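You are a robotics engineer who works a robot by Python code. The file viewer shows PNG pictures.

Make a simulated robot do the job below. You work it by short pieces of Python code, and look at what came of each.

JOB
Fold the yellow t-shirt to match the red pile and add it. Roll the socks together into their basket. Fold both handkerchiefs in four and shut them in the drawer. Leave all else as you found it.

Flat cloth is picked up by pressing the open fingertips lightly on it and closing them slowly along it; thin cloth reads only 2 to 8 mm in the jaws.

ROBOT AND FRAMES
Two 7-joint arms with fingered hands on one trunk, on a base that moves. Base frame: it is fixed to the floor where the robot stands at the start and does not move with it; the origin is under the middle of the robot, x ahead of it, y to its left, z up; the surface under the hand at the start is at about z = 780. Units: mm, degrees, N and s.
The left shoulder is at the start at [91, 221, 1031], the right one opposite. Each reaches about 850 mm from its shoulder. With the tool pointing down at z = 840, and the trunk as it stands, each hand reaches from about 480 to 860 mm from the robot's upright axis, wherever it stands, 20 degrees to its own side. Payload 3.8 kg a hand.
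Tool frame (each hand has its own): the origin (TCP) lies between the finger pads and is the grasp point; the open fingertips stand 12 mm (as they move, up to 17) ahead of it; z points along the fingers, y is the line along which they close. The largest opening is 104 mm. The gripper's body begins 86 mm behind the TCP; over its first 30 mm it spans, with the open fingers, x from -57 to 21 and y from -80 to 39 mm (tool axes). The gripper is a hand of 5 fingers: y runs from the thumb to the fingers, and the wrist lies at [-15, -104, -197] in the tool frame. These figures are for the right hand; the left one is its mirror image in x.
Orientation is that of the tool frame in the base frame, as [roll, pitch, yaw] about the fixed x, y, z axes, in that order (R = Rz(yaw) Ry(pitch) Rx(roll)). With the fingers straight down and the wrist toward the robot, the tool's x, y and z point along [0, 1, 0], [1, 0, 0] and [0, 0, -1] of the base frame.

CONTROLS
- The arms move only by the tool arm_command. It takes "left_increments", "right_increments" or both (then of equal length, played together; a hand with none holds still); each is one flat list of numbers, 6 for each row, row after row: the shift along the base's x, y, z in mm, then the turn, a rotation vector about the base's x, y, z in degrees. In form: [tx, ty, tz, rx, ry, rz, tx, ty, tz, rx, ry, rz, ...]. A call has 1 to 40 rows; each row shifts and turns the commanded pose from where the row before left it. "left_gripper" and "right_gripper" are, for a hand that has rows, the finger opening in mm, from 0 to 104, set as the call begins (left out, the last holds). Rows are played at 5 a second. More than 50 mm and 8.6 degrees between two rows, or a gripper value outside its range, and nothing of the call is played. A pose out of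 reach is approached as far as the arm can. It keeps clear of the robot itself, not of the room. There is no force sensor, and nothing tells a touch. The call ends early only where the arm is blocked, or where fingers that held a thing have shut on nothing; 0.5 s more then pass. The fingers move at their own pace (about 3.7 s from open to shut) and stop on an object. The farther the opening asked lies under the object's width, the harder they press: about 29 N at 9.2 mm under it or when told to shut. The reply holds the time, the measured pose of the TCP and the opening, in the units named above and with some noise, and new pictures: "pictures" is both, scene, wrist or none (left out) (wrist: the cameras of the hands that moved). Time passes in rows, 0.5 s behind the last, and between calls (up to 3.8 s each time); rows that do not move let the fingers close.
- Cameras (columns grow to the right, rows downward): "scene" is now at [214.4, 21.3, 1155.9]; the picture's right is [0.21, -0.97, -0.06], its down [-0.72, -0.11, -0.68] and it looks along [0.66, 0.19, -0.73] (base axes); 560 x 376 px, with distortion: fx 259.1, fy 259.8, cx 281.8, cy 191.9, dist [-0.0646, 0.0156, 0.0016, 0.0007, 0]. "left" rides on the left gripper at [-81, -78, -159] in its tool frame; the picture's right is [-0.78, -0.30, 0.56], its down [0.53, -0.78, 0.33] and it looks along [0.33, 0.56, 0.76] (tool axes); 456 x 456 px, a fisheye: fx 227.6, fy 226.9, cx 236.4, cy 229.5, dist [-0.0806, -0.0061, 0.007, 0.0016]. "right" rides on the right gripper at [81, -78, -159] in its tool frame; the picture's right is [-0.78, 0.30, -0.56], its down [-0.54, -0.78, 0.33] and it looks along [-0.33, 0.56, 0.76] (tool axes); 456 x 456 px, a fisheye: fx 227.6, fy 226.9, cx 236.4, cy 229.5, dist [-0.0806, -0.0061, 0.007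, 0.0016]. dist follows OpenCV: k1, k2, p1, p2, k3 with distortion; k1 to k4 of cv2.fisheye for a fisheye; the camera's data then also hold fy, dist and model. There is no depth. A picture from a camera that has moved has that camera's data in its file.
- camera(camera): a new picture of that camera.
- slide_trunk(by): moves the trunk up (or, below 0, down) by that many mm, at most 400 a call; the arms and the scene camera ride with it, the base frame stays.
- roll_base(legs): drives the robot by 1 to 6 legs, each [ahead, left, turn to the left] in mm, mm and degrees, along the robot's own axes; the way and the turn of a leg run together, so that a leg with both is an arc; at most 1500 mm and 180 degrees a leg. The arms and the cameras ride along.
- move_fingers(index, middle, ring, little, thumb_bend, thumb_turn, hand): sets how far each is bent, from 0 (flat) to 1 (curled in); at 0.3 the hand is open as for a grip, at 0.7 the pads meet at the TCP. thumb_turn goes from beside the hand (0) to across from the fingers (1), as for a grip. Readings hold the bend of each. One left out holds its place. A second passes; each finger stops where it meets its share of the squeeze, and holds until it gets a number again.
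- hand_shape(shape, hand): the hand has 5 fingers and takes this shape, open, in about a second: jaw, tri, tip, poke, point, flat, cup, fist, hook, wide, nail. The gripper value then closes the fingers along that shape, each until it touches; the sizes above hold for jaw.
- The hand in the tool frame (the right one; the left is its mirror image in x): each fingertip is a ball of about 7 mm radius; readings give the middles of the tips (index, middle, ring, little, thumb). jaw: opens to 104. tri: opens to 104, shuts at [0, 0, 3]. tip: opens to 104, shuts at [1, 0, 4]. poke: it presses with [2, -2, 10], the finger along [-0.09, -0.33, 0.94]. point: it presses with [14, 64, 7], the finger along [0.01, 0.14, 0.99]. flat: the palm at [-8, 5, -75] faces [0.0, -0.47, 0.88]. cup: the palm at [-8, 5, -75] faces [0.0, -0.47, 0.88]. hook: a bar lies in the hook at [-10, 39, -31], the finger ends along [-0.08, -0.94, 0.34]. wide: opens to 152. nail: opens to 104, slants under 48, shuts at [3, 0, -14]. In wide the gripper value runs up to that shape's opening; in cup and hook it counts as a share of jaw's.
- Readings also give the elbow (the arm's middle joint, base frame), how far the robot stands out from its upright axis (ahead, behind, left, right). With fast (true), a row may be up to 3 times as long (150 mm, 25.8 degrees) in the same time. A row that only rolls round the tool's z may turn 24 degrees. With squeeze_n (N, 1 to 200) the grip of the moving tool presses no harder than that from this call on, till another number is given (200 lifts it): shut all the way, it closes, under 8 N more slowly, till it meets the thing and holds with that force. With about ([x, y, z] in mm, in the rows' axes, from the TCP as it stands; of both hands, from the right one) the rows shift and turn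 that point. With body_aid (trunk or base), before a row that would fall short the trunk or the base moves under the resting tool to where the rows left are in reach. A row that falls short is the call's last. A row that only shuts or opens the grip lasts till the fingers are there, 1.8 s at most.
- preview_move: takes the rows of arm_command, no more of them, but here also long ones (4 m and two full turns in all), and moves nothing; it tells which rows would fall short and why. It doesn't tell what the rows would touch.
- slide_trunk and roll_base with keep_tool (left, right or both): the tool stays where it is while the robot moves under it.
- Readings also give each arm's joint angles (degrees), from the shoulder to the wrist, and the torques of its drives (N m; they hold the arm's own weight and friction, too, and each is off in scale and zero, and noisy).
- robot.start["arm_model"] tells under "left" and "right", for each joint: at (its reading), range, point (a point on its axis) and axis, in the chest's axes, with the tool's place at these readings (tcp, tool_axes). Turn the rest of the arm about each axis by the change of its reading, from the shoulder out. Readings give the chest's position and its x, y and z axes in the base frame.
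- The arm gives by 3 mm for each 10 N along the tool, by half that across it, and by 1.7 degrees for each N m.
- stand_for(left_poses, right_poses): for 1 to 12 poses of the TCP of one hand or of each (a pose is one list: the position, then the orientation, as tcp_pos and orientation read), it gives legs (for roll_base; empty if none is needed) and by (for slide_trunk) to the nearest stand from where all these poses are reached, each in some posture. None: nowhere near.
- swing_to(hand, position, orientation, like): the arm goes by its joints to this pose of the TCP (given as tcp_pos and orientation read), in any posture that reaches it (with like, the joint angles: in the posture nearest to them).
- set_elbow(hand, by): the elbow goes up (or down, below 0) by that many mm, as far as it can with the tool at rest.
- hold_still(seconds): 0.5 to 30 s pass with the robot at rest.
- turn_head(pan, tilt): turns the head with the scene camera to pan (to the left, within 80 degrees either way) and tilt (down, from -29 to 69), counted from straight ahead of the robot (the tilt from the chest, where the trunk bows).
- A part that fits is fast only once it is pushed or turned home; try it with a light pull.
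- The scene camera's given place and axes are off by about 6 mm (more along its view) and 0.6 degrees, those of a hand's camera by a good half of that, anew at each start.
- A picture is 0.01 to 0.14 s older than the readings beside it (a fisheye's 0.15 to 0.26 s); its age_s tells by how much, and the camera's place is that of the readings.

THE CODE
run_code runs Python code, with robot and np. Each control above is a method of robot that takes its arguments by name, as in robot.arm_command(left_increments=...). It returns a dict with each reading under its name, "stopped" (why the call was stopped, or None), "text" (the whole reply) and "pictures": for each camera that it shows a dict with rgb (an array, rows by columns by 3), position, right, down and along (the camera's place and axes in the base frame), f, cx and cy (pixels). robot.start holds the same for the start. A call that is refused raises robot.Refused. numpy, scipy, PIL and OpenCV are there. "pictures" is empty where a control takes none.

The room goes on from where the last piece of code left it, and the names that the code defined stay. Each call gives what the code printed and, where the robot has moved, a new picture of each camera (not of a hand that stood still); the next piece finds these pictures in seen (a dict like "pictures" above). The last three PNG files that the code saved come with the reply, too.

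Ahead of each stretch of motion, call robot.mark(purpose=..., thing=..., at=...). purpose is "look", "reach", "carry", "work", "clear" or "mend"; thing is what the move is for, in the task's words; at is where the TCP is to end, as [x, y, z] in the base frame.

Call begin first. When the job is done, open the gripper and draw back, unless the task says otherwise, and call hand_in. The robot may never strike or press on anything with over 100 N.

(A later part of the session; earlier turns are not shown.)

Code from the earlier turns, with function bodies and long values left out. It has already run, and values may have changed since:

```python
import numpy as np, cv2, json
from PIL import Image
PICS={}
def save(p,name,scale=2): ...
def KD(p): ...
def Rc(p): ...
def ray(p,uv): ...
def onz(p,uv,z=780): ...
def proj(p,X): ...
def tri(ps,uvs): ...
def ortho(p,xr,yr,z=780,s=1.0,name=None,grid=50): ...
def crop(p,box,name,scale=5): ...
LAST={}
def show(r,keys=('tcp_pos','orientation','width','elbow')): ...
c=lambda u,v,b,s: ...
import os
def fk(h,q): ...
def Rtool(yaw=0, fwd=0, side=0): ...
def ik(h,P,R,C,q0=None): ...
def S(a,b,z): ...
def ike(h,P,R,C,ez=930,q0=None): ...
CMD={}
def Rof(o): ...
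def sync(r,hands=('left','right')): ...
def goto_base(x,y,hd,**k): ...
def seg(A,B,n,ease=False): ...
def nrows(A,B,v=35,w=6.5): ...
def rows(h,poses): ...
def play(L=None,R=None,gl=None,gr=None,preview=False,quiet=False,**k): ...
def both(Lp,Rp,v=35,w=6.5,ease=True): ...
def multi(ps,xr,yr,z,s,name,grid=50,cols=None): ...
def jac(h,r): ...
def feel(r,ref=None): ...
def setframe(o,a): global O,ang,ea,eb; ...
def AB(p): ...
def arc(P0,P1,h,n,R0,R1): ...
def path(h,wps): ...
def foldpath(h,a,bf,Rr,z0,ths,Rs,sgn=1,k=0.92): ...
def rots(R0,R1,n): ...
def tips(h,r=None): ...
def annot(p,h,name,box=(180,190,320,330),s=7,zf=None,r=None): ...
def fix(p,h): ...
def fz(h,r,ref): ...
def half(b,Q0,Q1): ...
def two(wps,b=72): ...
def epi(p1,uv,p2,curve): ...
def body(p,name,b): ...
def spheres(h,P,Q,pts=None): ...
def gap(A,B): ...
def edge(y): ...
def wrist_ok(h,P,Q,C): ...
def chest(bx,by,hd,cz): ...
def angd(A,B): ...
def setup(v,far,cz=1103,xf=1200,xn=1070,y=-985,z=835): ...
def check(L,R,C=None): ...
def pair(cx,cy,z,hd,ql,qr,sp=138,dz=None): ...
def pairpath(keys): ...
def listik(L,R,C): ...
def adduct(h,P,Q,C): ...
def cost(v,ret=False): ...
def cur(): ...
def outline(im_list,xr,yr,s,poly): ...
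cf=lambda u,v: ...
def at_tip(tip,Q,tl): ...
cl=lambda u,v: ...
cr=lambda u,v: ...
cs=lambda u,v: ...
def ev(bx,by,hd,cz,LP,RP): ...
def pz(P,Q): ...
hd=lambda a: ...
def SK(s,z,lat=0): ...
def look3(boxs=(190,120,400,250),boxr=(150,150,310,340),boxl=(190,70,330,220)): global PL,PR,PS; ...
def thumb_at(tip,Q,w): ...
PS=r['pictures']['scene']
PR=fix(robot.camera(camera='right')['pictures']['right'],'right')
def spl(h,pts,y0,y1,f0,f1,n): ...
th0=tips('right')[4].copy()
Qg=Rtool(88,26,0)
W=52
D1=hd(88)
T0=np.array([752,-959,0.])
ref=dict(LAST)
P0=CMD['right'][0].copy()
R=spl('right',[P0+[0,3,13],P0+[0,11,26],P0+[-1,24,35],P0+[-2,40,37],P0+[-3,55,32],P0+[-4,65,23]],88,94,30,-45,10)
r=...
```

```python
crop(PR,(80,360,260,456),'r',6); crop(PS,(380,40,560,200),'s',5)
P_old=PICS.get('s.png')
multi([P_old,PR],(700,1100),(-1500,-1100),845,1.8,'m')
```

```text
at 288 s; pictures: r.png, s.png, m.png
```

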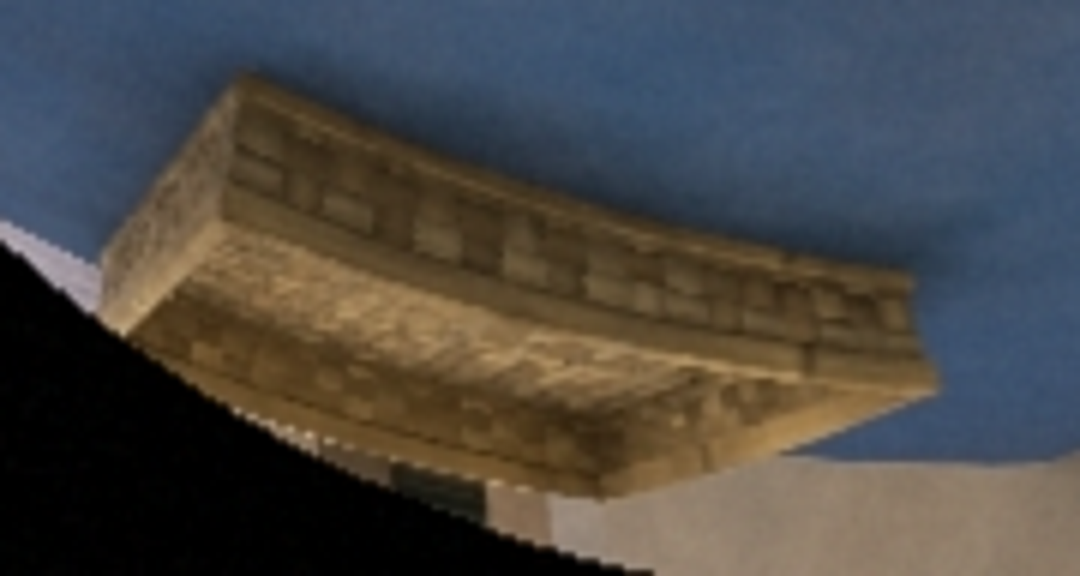

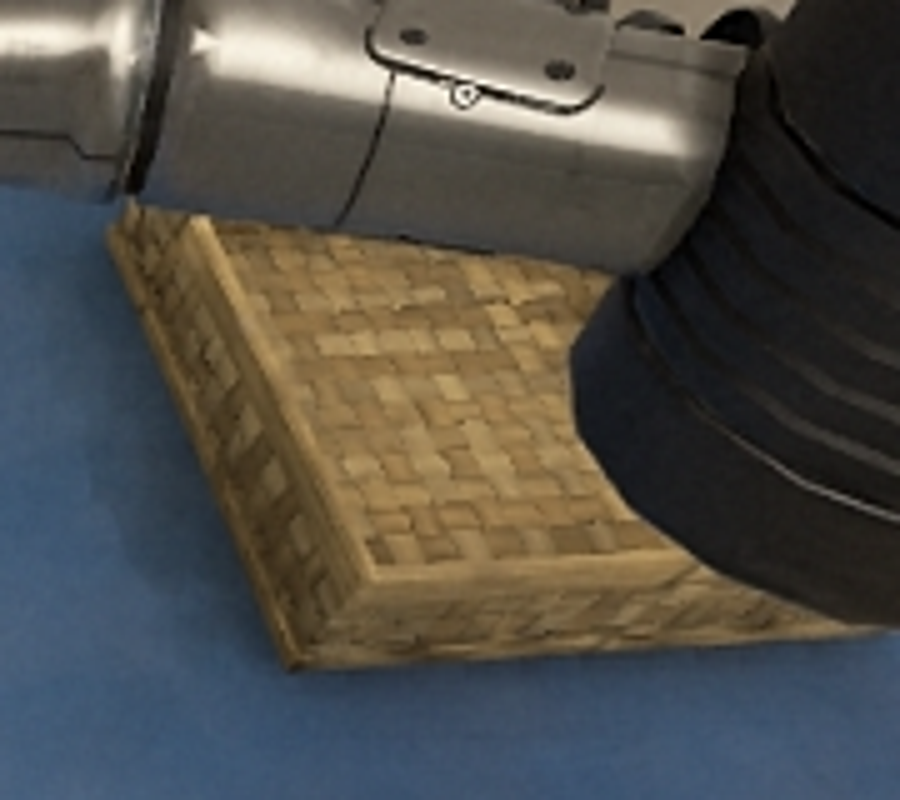

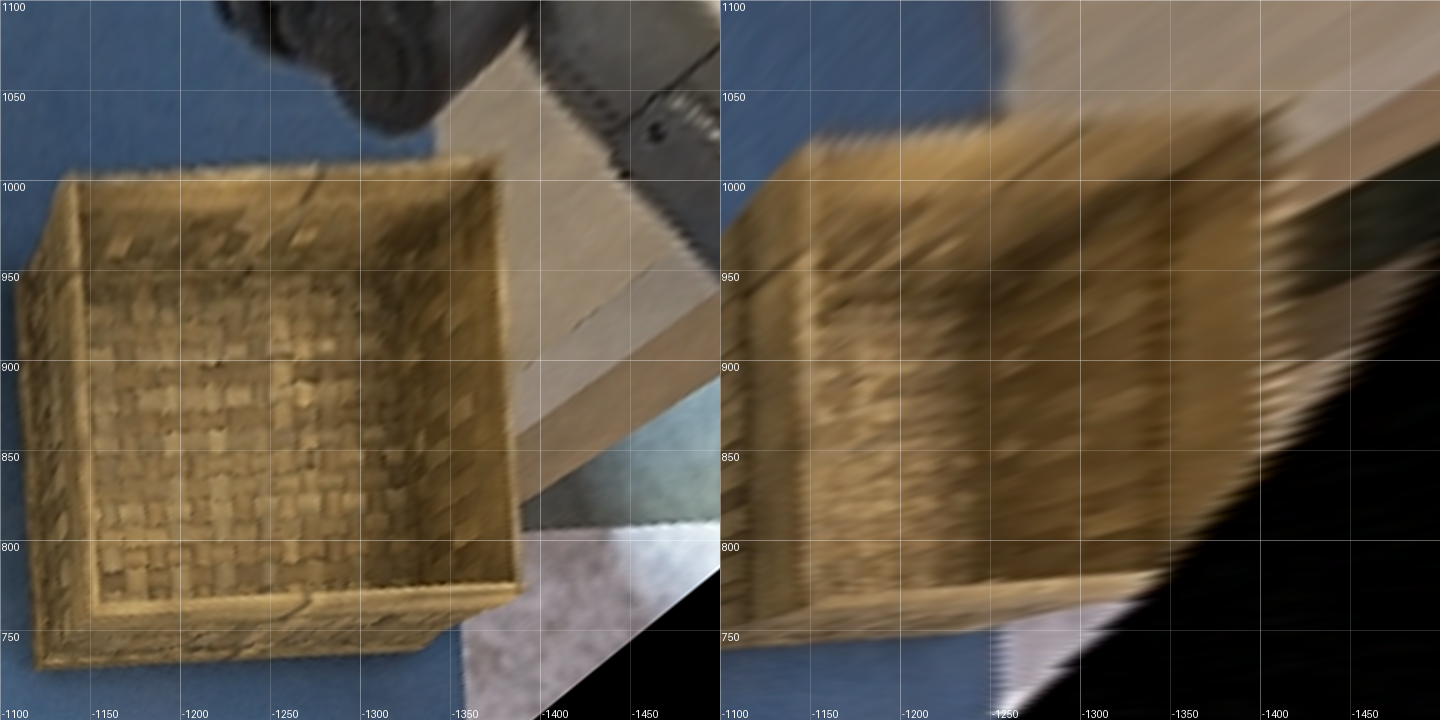

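```python
robot.mark(purpose='carry',thing='socks',at=[875,-1280,835])
R=spl('right',[(752,-858,870),(762,-890,930),(800,-1000,968),(850,-1140,968),(875,-1215,945),(876,-1226,915)],94,92,-45,-45,16)
r=play(None,R,preview=True)
if 'every row' in r['text']:
    r=play(None,R); look3(boxs=(380,20,560,200),boxr=(130,150,330,380),boxl=(300,0,420,110))
```

```text
every row is in reach
right fingertips at the last pose, as now bent (base frame): [[870.0, -1226.0, 910.0], [885.0, -1227.0, 909.0], [903.0, -1224.0, 915.0], [919.0, -1215.0, 923.0], [876.0, -1238.0, 924.0]]
t 292.1 stopped: None
  left [803.1, -514.3, 909.2] [175.2, -0.1, 56.4] 33.6 [410.8, -392.1, 1228.1]
  right [876.4, -1226.3, 914.2] [-134.8, -0.2, -177.6] 0.0 [580.0, -1271.9, 1114.9]
  base [335.5, -855.7, -11.9] chest [362.4, -860.3, 1103.4] [-179.0, 278.0]
at 293 s; pictures: scene, right, s.png, r.png, l.png
```

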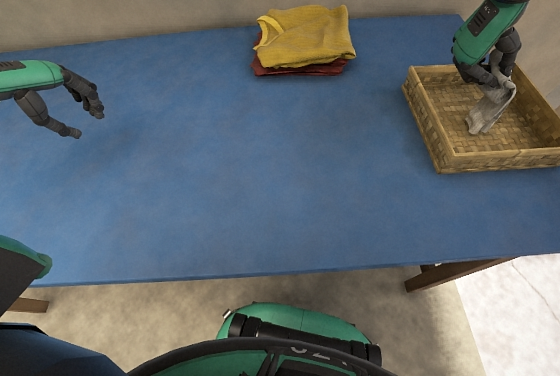

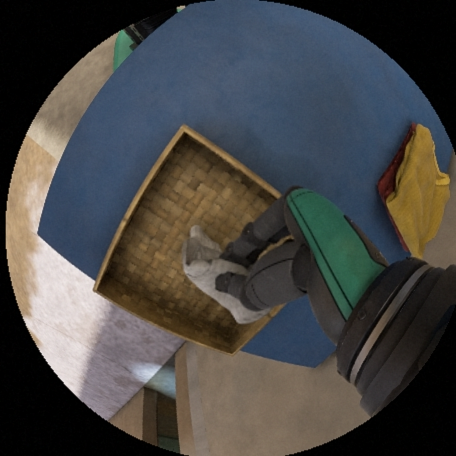

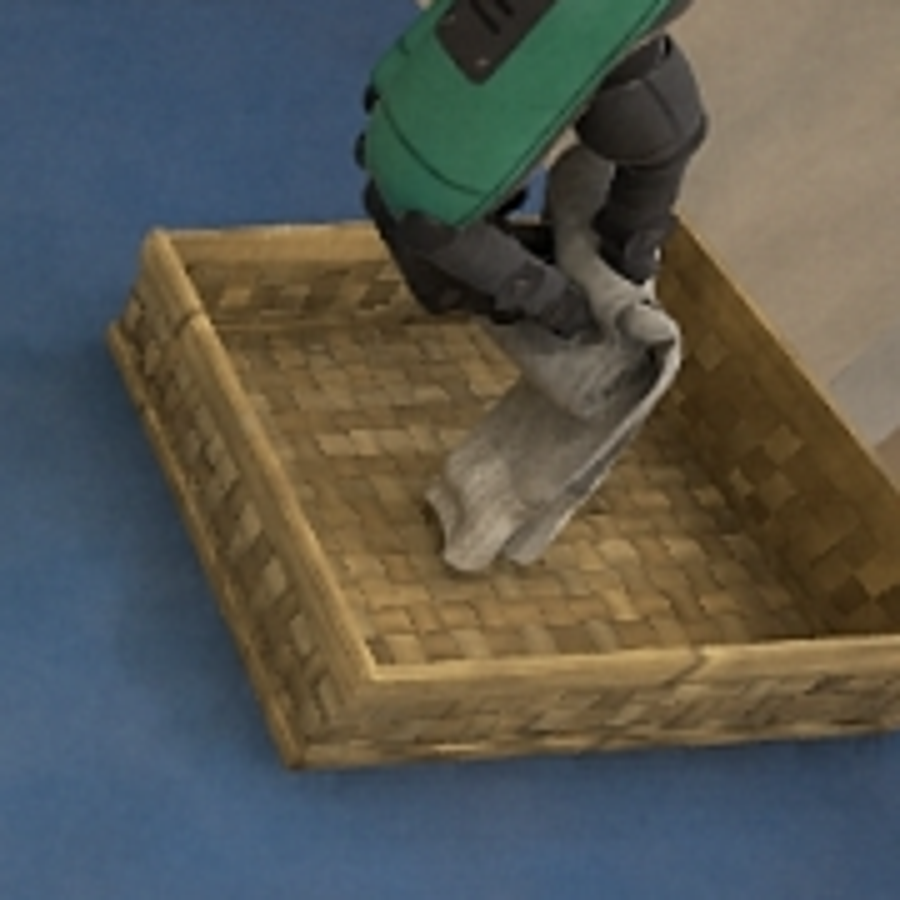

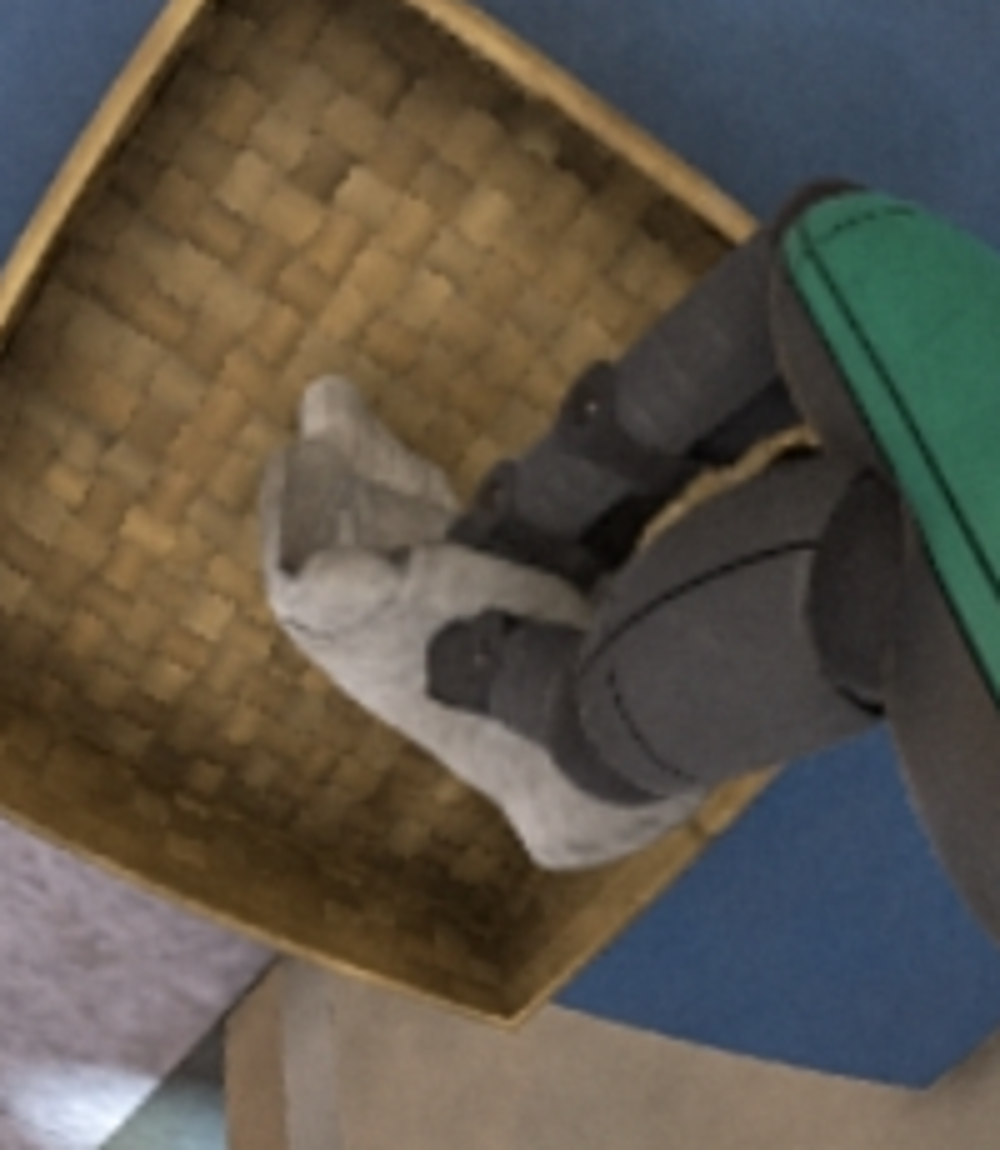

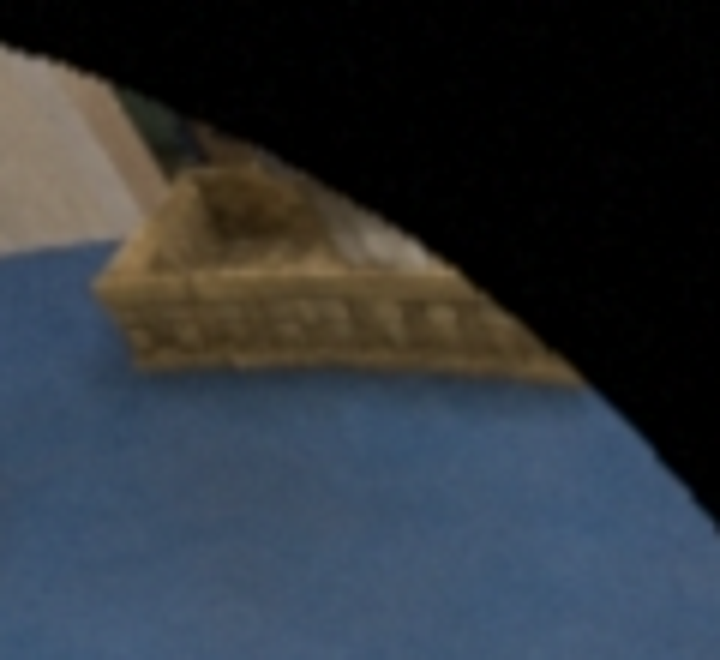

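```python
print(tri([PR,PS],[c(330,380,(130,150),5),c(470,570,(380,20),5)]), tri([PR,PS],[c(335,590,(130,150),5),c(645,322,(380,20),5)]))
R=spl('right',[(876,-1238,893),(876,-1262,872),(877,-1283,855),(877,-1288,845)],92,92,-45,-45,8)
r=play(None,R,preview=True)
if 'every row' in r['text']:
    r=play(None,R); look3(boxs=(380,20,560,200),boxr=(130,150,330,380),boxl=(300,0,420,110))
```

```text
(array([  853.21951655, -1249.19492136,   790.10292253]), [5.2, 5.2]) (array([  854.34024137, -1244.86336748,   909.98975491]), [0.9, 0.9])
every row is in reach
right fingertips at the last pose, as now bent (base frame): [[871.0, -1288.0, 840.0], [886.0, -1289.0, 839.0], [904.0, -1286.0, 845.0], [920.0, -1277.0, 853.0], [877.0, -1300.0, 854.0]]
t 294.8 stopped: None
  left [803.0, -514.2, 909.2] [175.2, -0.1, 56.4] 33.6 [410.8, -392.1, 1228.1]
  right [876.8, -1288.3, 845.2] [-134.9, 0.1, -177.7] 0.0 [567.0, -1287.0, 1084.0]
  base [335.5, -855.7, -11.9] chest [362.3, -860.2, 1103.4] [-179.0, 278.0]
at 295 s; pictures: scene, right, s.png, r.png, l.png
```

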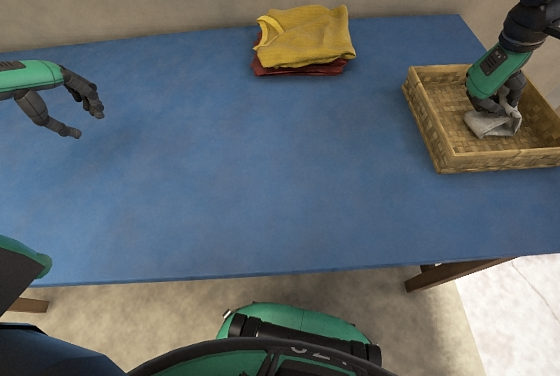

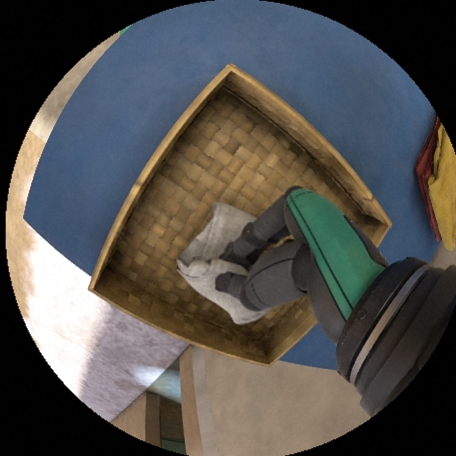

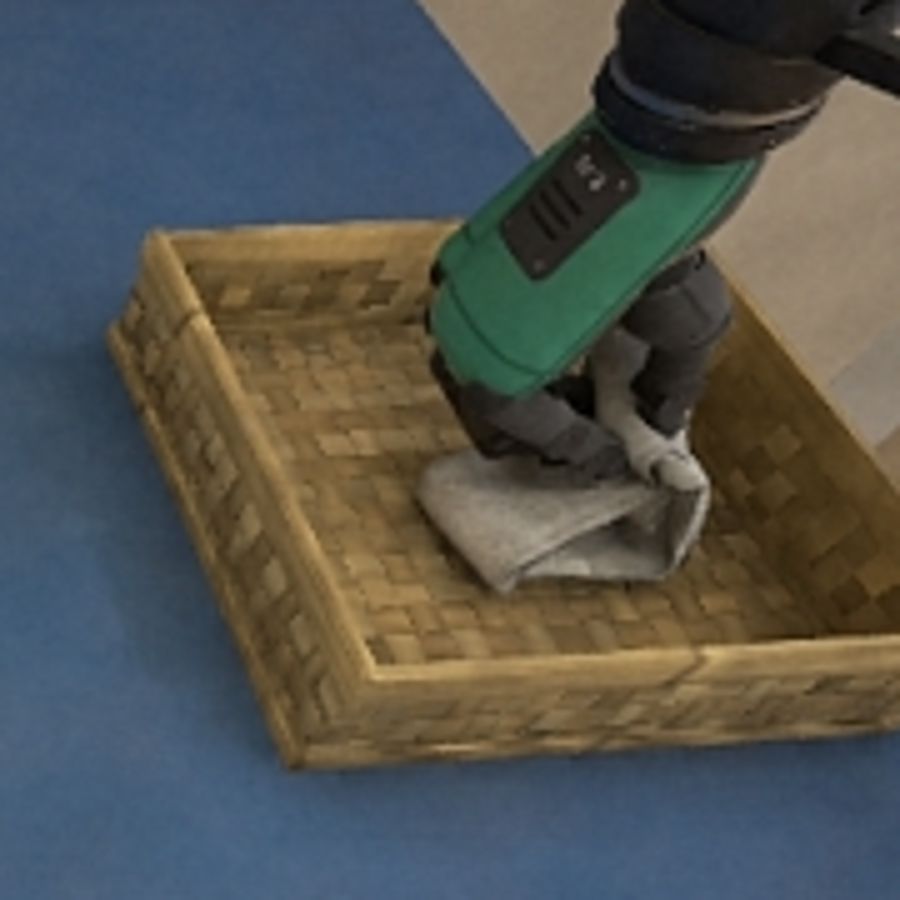

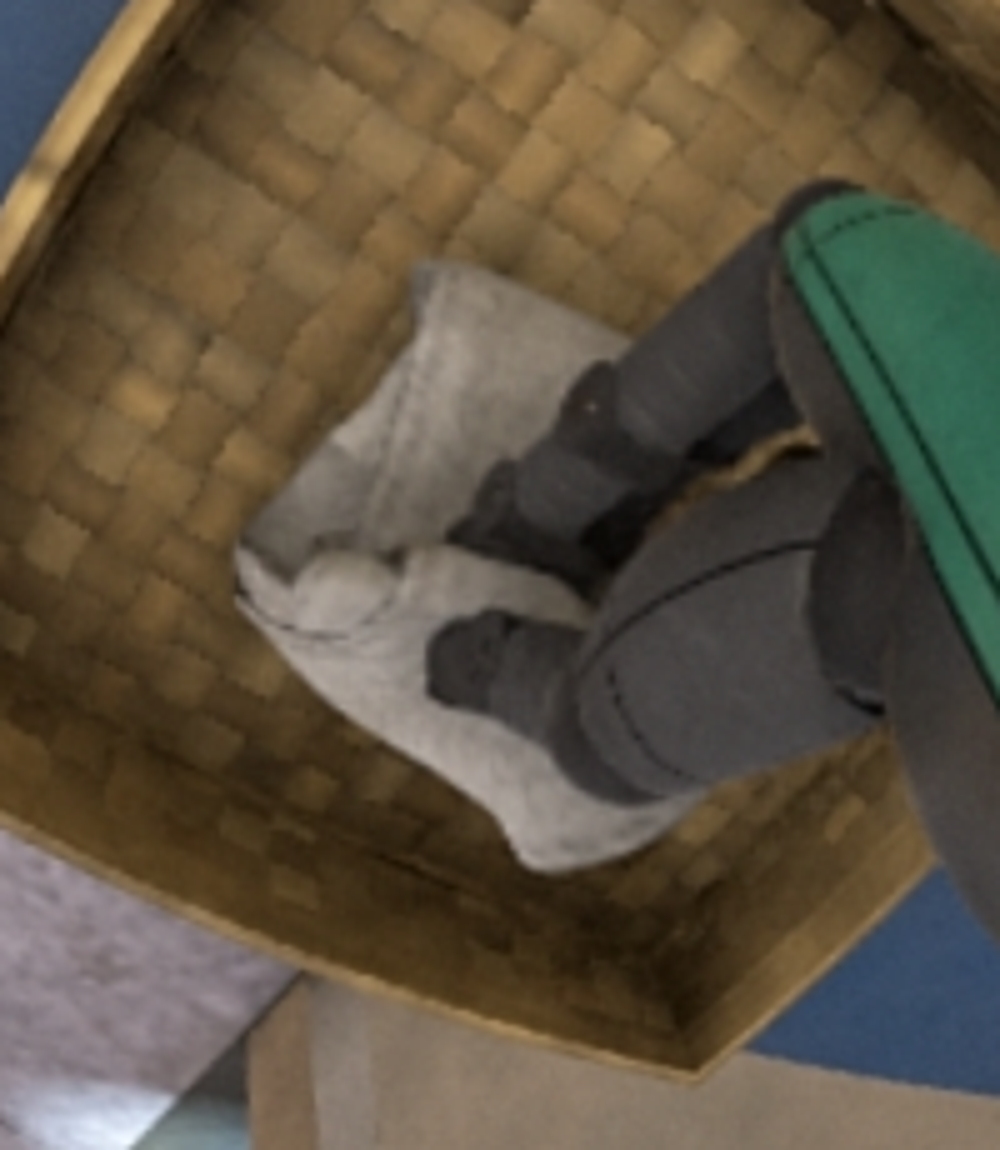

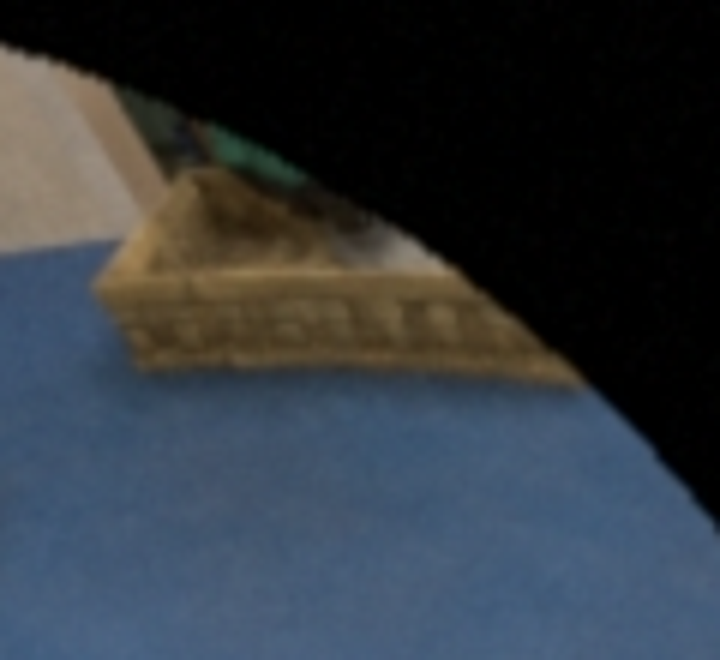

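```python
robot.mark(purpose='mend',thing='socks',at=[877,-1275,868])
R=spl('right',[(877,-1284,858),(877,-1276,868)],92,92,-45,-45,3)
r=play(None,R); look3(boxs=(420,40,560,180),boxr=(130,150,330,380),boxl=(300,0,420,110)); os.remove('l.png')
```

```text
t 295.8 stopped: None
  left [803.0, -514.1, 909.2] [175.2, -0.1, 56.4] 33.6 [410.9, -392.9, 1226.9]
  right [877.4, -1274.9, 867.6] [-134.9, 0.1, -177.7] 0.0 [568.9, -1285.1, 1096.2]
  base [335.5, -855.7, -11.9] chest [362.9, -859.7, 1102.1] [-179.0, 278.0]
at 296 s; pictures: scene, right, s.png, r.png
```

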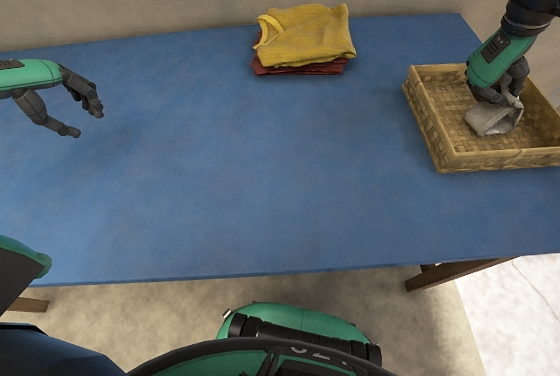

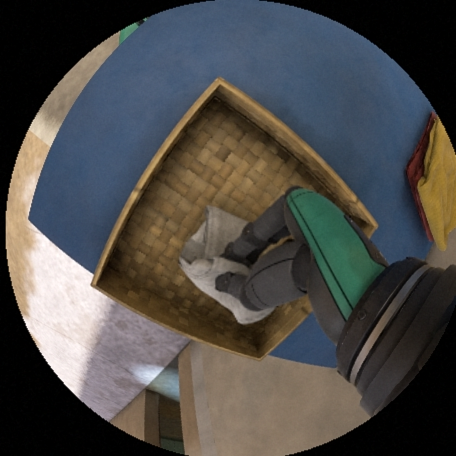

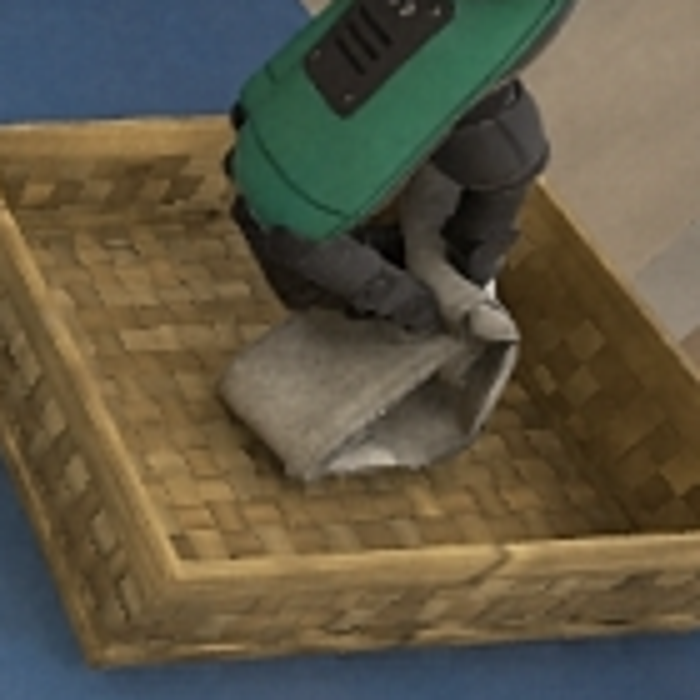

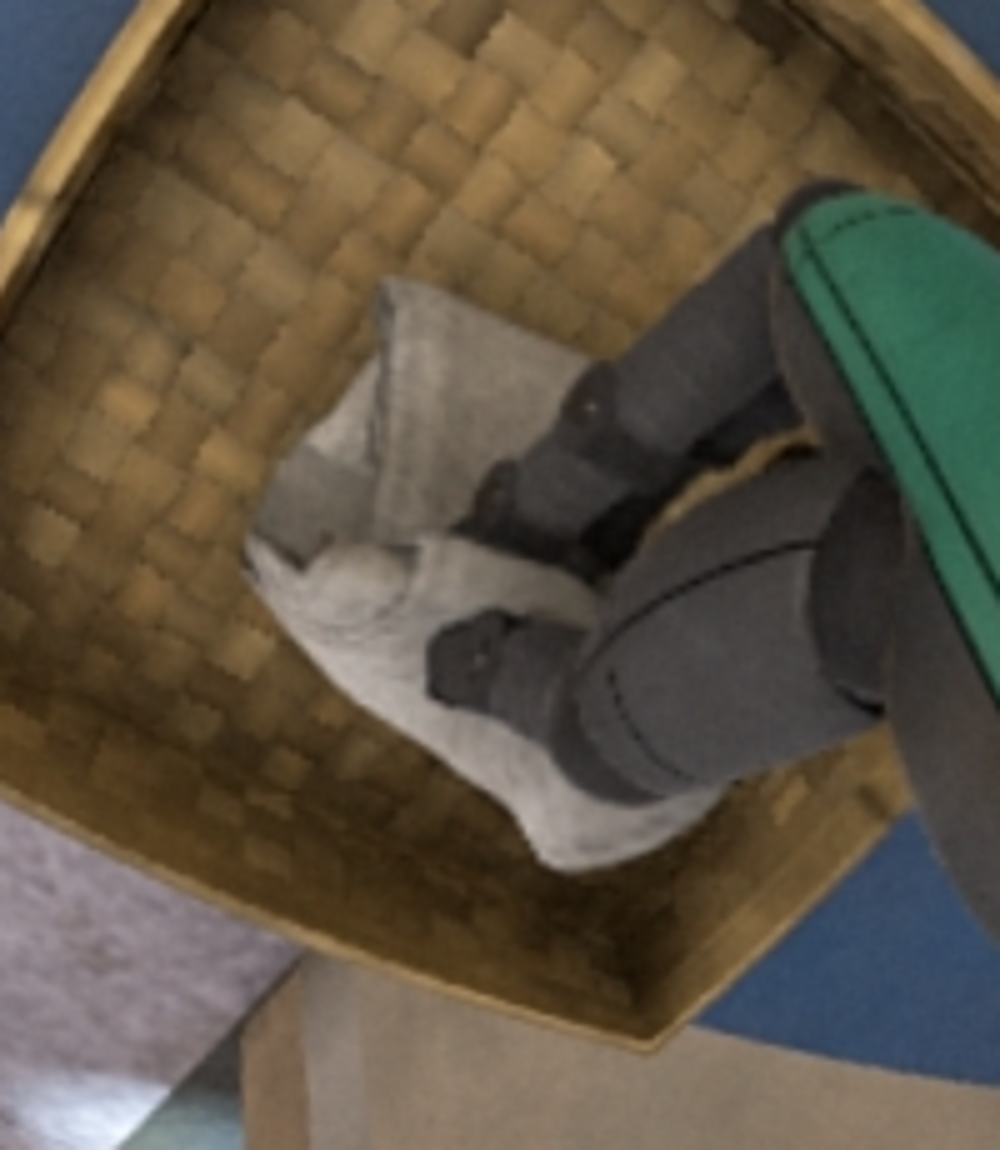

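```python
def avg(cam,n=5):
    ps_=[robot.camera(camera=cam)['pictures'][cam] for _ in range(n)]; p=dict(ps_[0]); p['rgb']=np.mean([q['rgb'] for q in ps_],0).round().astype(np.uint8)
    return p if cam=='scene' else fix(p,cam)
def zoom(p,box,name,s=10,g=1.0,lo=None,hi=None):
    a=p['rgb'][box[1]:box[3],box[0]:box[2]].astype(float); lo=np.percentile(a,1) if lo is None else lo; hi=np.percentile(a,99.7) if hi is None else hi
    a=(np.clip((a-lo)/(hi-lo),0,1)**g*255).astype(np.uint8); Image.fromarray(a).resize((a.shape[1]*s,a.shape[0]*s),Image.BICUBIC).save(name+'.png')
PS=avg('scene');PR=avg('right')
zoom(PS,(455,75,535,145),'s',13,0.8); zoom(PR,(165,190,285,335),'r',7,0.8)
```

```text
at 296 s; pictures: s.png, r.png
```

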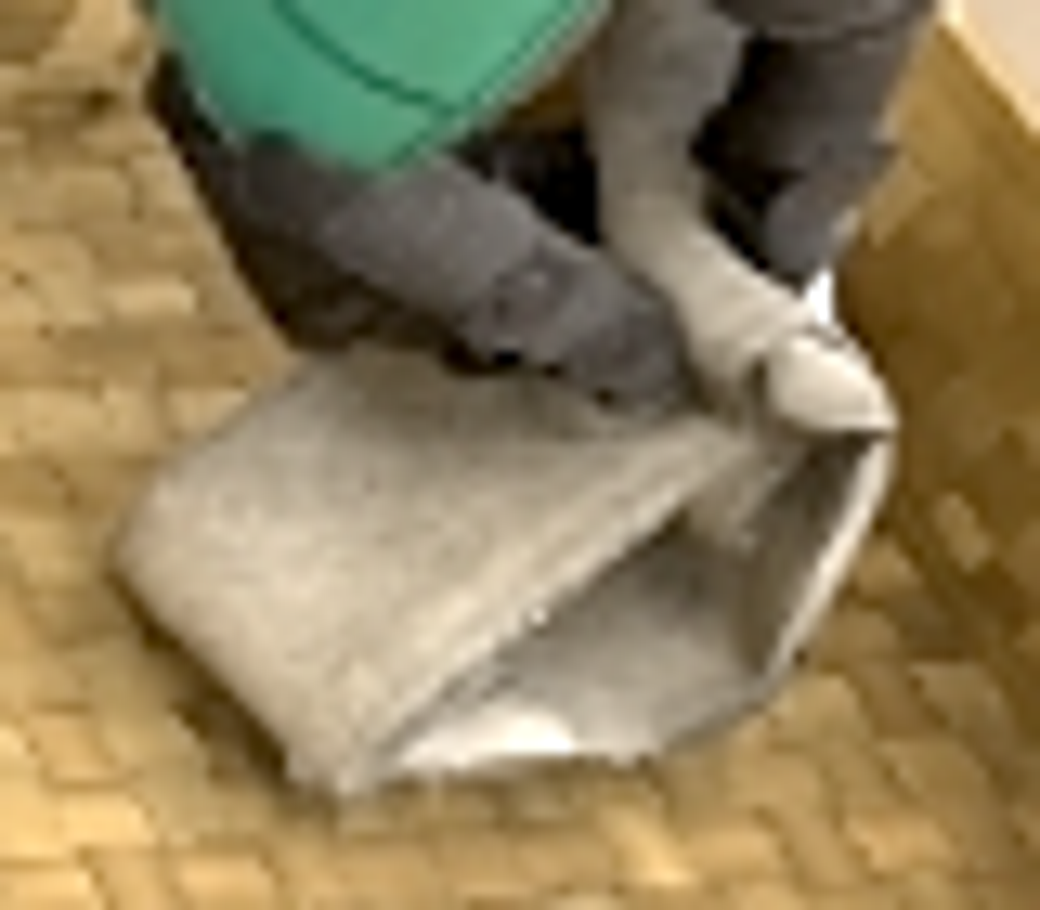

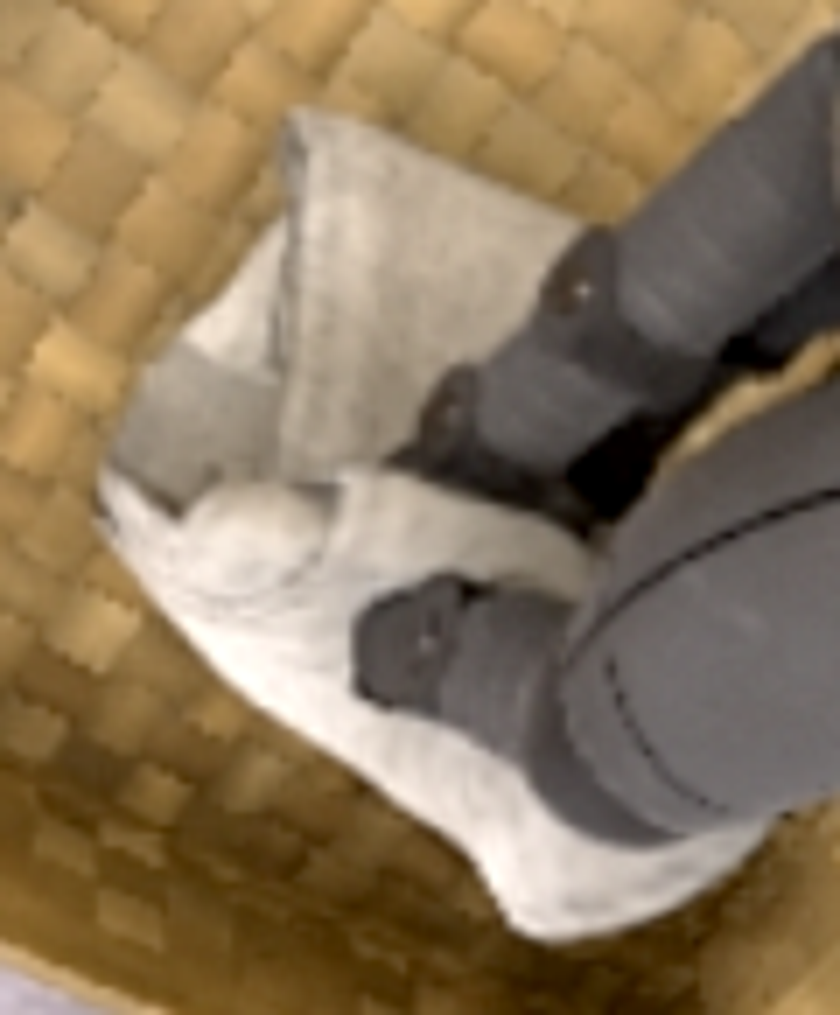

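```python
for n,u,v in [('front fold L',(298,112),(345,790)),('band edge',(185,342),(575,748)),('rear bend',(105,480),(765,675)),('core knob',(255,530),(820,385)),('front layer top',(290,470),(740,435))]:
    X,e=tri([PR,PS],[c(*u,(165,190),7),c(*v,(455,75),13)]); print(n,X.round(),e)
print(tips('right').round())
```

```text
front fold L [  840. -1257.   796.] [3.2, 3.2]
band edge [  849. -1299.   795.] [3.4, 3.4]
rear bend [  850. -1321.   809.] [2.4, 2.4]
core knob [  855. -1291.   864.] [1.9, 1.9]
front layer top [  856. -1286.   855.] [2.9, 2.9]
[[  871. -1276.   862.]
 [  887. -1275.   862.]
 [  904. -1274.   868.]
 [  919. -1264.   876.]
 [  877. -1288.   876.]]
at 296 s; pictures: none, as the robot has not moved
```

```python
R=spl('right',[(877,-1282,884),(877,-1298,893),(877,-1314,888)],92,92,-45,-45,5)
r=play(None,R); PS=avg('scene',3);PR=avg('right',3)
zoom(PS,(455,55,555,145),'s',10,0.8); zoom(PR,(165,190,285,335),'r',7,0.8)
```

```text
t 297.3 stopped: None
  left [803.0, -514.3, 909.2] [175.2, -0.1, 56.4] 33.6 [410.9, -392.9, 1226.9]
  right [876.8, -1313.7, 888.3] [-134.9, 0.2, -177.7] 0.0 [561.8, -1292.0, 1101.9]
  base [335.5, -855.7, -11.9] chest [362.8, -860.0, 1102.1] [-179.0, 278.0]
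at 297 s; pictures: scene, right, s.png, r.png
```

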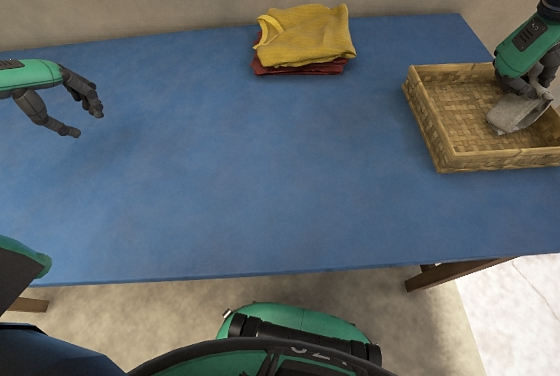

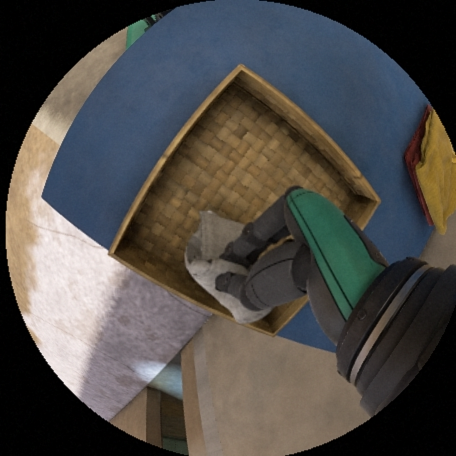

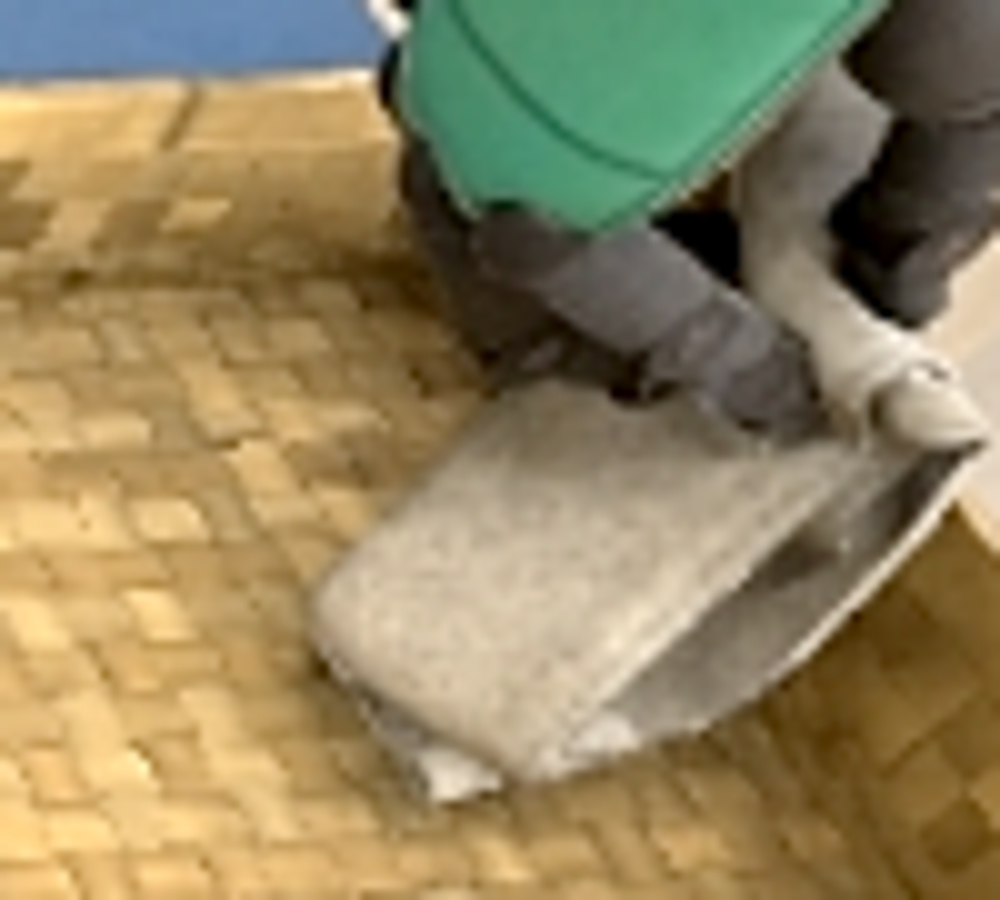

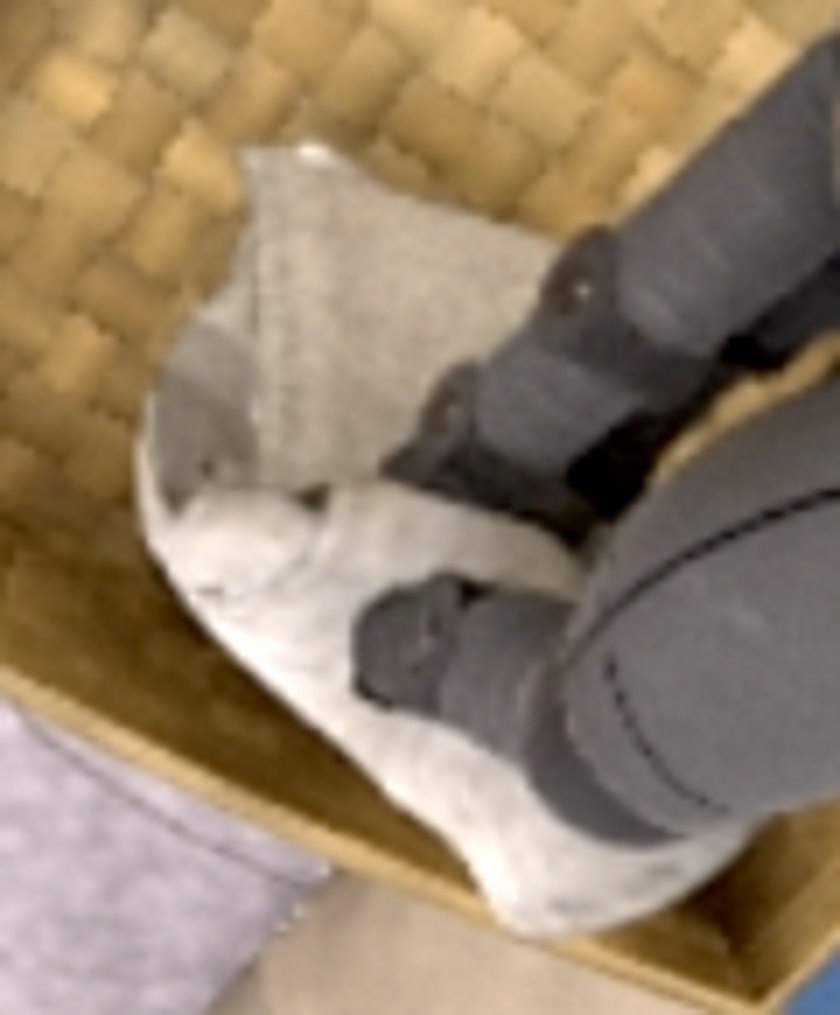

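```python
for n,u,v in [('front fold L',(255,160),(520,780)),('front fold L b',(270,215),(520,780)),('cuff corner',(245,150),(435,798)),('band edge',(200,318),(640,742)),('core knob',(250,535),(925,410)),('front layer top',(265,480),(850,450))]:
    X,e=tri([PR,PS],[c(*u,(165,190),7),c(*v,(455,55),10)]); print(n,X.round(),e)
# side-plane readings from the scene camera alone, on the plane x=850
def onx(p,uv,x):
    d=ray(p,uv)[0]; return p['position']+d*(x-p['position'][0])/d[0]
for n,v in [('fold',(520,780)),('cuff',(435,798)),('band',(640,742)),('knob',(925,410)),('tri',(845,545)),('rear',(790,665))]: print(n,onx(PS,c(*v,(455,55),10),848).round())
print('far corner',onx(PS,c(315,620,(455,55),10),908).round())
```

```text
front fold L [  842. -1309.   801.] [2.9, 2.9]
front fold L b [  851. -1317.   793.] [4.3, 4.3]
cuff corner [  847. -1308.   785.] [2.1, 2.1]
band edge [  851. -1337.   802.] [3.3, 3.3]
core knob [  855. -1331.   883.] [1.4, 1.4]
front layer top [  856. -1327.   873.] [0.8, 0.8]
fold [  848. -1320.   792.]
cuff [  848. -1306.   786.]
band [  848. -1338.   803.]
knob [  848. -1324.   888.]
tri [  848. -1336.   857.]
rear [  848. -1351.   825.]
far corner [  908. -1310.   777.]
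at 297 s; pictures: none, as the robot has not moved
```

```python
for H,A in [(60,(760,-935)),(70,(750,-935)),(50,(770,-940))]:
    A=np.r_[A,0]; d=hd(H); print('H',H)
    RP4=[(A-100*d+[0,0,895],Rtool(H,-45,0)),(A-25*d+[0,0,822],Rtool(H,-45,0)),(A-120*d+[0,0,798],Rtool(H,3,0)),(A+125*d+[0,0,812],Rtool(H,-35,0)),(A-100*d+[0,0,805],Rtool(H,28,0)),(A+30*d+[0,0,805],Rtool(H,28,0)),(A+115*d+[0,0,830],Rtool(H,-45,0))]
    ev(335.5,-855.7,-11.9,1103,[],[(p.round(),q) for p,q in RP4])
```

```text
H 60
--- 335.5 -855.7 -11.9 1103
r [  710. -1022.   895.] [106.  30. -92. 107.  94. -97.   6.] e 0 w 200 ad -24 el [  593. -1259.  1113.]
r [ 748. -957.  822.] [ 99.  15. -97.  91.  88. -91.   5.] e 0 w 140 ad -9 el [  630. -1190.  1079.]
r [  700. -1039.   798.] [ 88.  69. -95. 129.  85. -40. -17.] e 0 w 293 ad -64 el [  425. -1369.  1061.]
r [ 822. -827.  812.] [ 99. -10. -98.  60.  91. -80.  -3.] e 0 w 48 ad 15 el [  649. -1068.  1077.]
r [  710. -1022.   805.] [ 61.  76. -78. 126. 126. -20. -68.] e 0 w 279 ad -70 el [  377. -1372.  1034.]
r [ 775. -909.  805.] [ 61.  50. -75. 117.  78. -23. -20.] e 0 w 238 ad -45 el [  476. -1320.   965.]
r [ 818. -835.  830.] [ 94. -17. -88.  47.  81. -96.  -7.] e 0 w 24 ad 23 el [  642. -1028.  1059.]
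H 70
--- 335.5 -855.7 -11.9 1103
r [  716. -1029.   895.] [105.  30. -92. 108.  93. -97.  -4.] e 0 w 204 ad -24 el [  592. -1260.  1112.]
r [ 741. -958.  822.] [ 99.  15. -97.  95.  86. -91.  -2.] e 0 w 152 ad -10 el [  629. -1192.  1077.]
r [  709. -1048.   798.] [ 84.  67. -90. 122.  98. -45. -37.] e 0 w 264 ad -61 el [  434. -1366.  1053.]
r [ 793. -818.  812.] [100.  -8. -99.  68.  92. -79.  -6.] e 0 w 69 ad 13 el [  649. -1076.  1084.]
r [  716. -1029.   805.] [ 62.  72. -75. 118. 135. -34. -79.] e 0 w 244 ad -66 el [  395. -1368.  1024.]
r [ 760. -907.  805.] [ 77.  50. -91. 113. 114. -20. -52.] e 0 w 225 ad -44 el [  500. -1327.  1008.]
r [ 789. -827.  830.] [ 109.  -16. -110.   60.  106.  -83.   -9.] e 0 w 48 ad 20 el [  644. -1035.  1119.]
H 50
--- 335.5 -855.7 -11.9 1103
r [  706. -1017.   895.] [106.  30. -93. 107.  96. -96.  15.] e 0 w 198 ad -24 el [  592. -1260.  1115.]
r [ 754. -959.  822.] [ 99.  15. -97.  89.  90. -90.  12.] e 0 w 131 ad -10 el [  630. -1192.  1081.]
r [  693. -1032.   798.] [ 88.  71. -98. 134.  68. -39.   6.] e 0 w 318 ad -65 el [  419. -1371.  1063.]
r [ 850. -844.  812.] [ 96. -10. -93.  51.  87. -83.   0.] e 0 w 31 ad 16 el [  647. -1064.  1065.]
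r [  706. -1017.   805.] [  80.   78. -102.  133.   82.   -5.  -20.] e 0 w 311 ad -72 el [  378. -1376.  1057.]
r [ 789. -917.  805.] [ 62.  50. -77. 119.  47. -22.  14.] e 0 w 250 ad -45 el [  475. -1322.   966.]
r [ 844. -852.  830.] [ 95. -20. -89.  35.  83. -95.  -7.] e 0 w 7 ad 26 el [  639. -1015.  1065.]
at 297 s; pictures: none, as the robot has not moved
```

```python
H=65; d=hd(H); A=np.array([750,-945,0.]); robot.mark(purpose='mend',thing='socks',at=[739,-968,814])
R=spl('right',[(872,-1305,940),(845,-1260,985),(770,-1160,990),(700,-1095,955),A-150*d+[0,0,905]],92,H,-45,-45,14)
CM=CMD['right']; CMD['right']=R[-1]
R2=spl('right',[A-125*d+[0,0,886],A-90*d+[0,0,866],A-55*d+[0,0,840],A-25*d+[0,0,816]],H,H,-45,-45,8); CMD['right']=CM
r=play(None,R+R2,preview=True)
if 'every row' in r['text']:
    r=play(None,R+R2); PS=avg('scene',3);PR=avg('right',3)
    zoom(PS,(300,130,420,230),'s',9,1); zoom(PR,(130,190,290,380),'r',5,1)
```

```text
every row is in reach
right fingertips at the last pose, as now bent (base frame): [[734.0, -965.0, 811.0], [747.0, -972.0, 810.0], [764.0, -979.0, 816.0], [782.0, -977.0, 824.0], [733.0, -978.0, 825.0]]
t 302.3 stopped: None
  left [802.9, -513.9, 909.2] [175.2, -0.1, 56.4] 33.6 [411.2, -391.9, 1228.0]
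  right [739.0, -966.8, 816.2] [-134.8, -0.1, 155.1] 0.0 [625.0, -1198.9, 1080.1]
  base [335.5, -855.7, -11.9] chest [362.3, -859.7, 1102.9] [-179.0, 278.0]
at 302 s; pictures: scene, right, s.png, r.png
```

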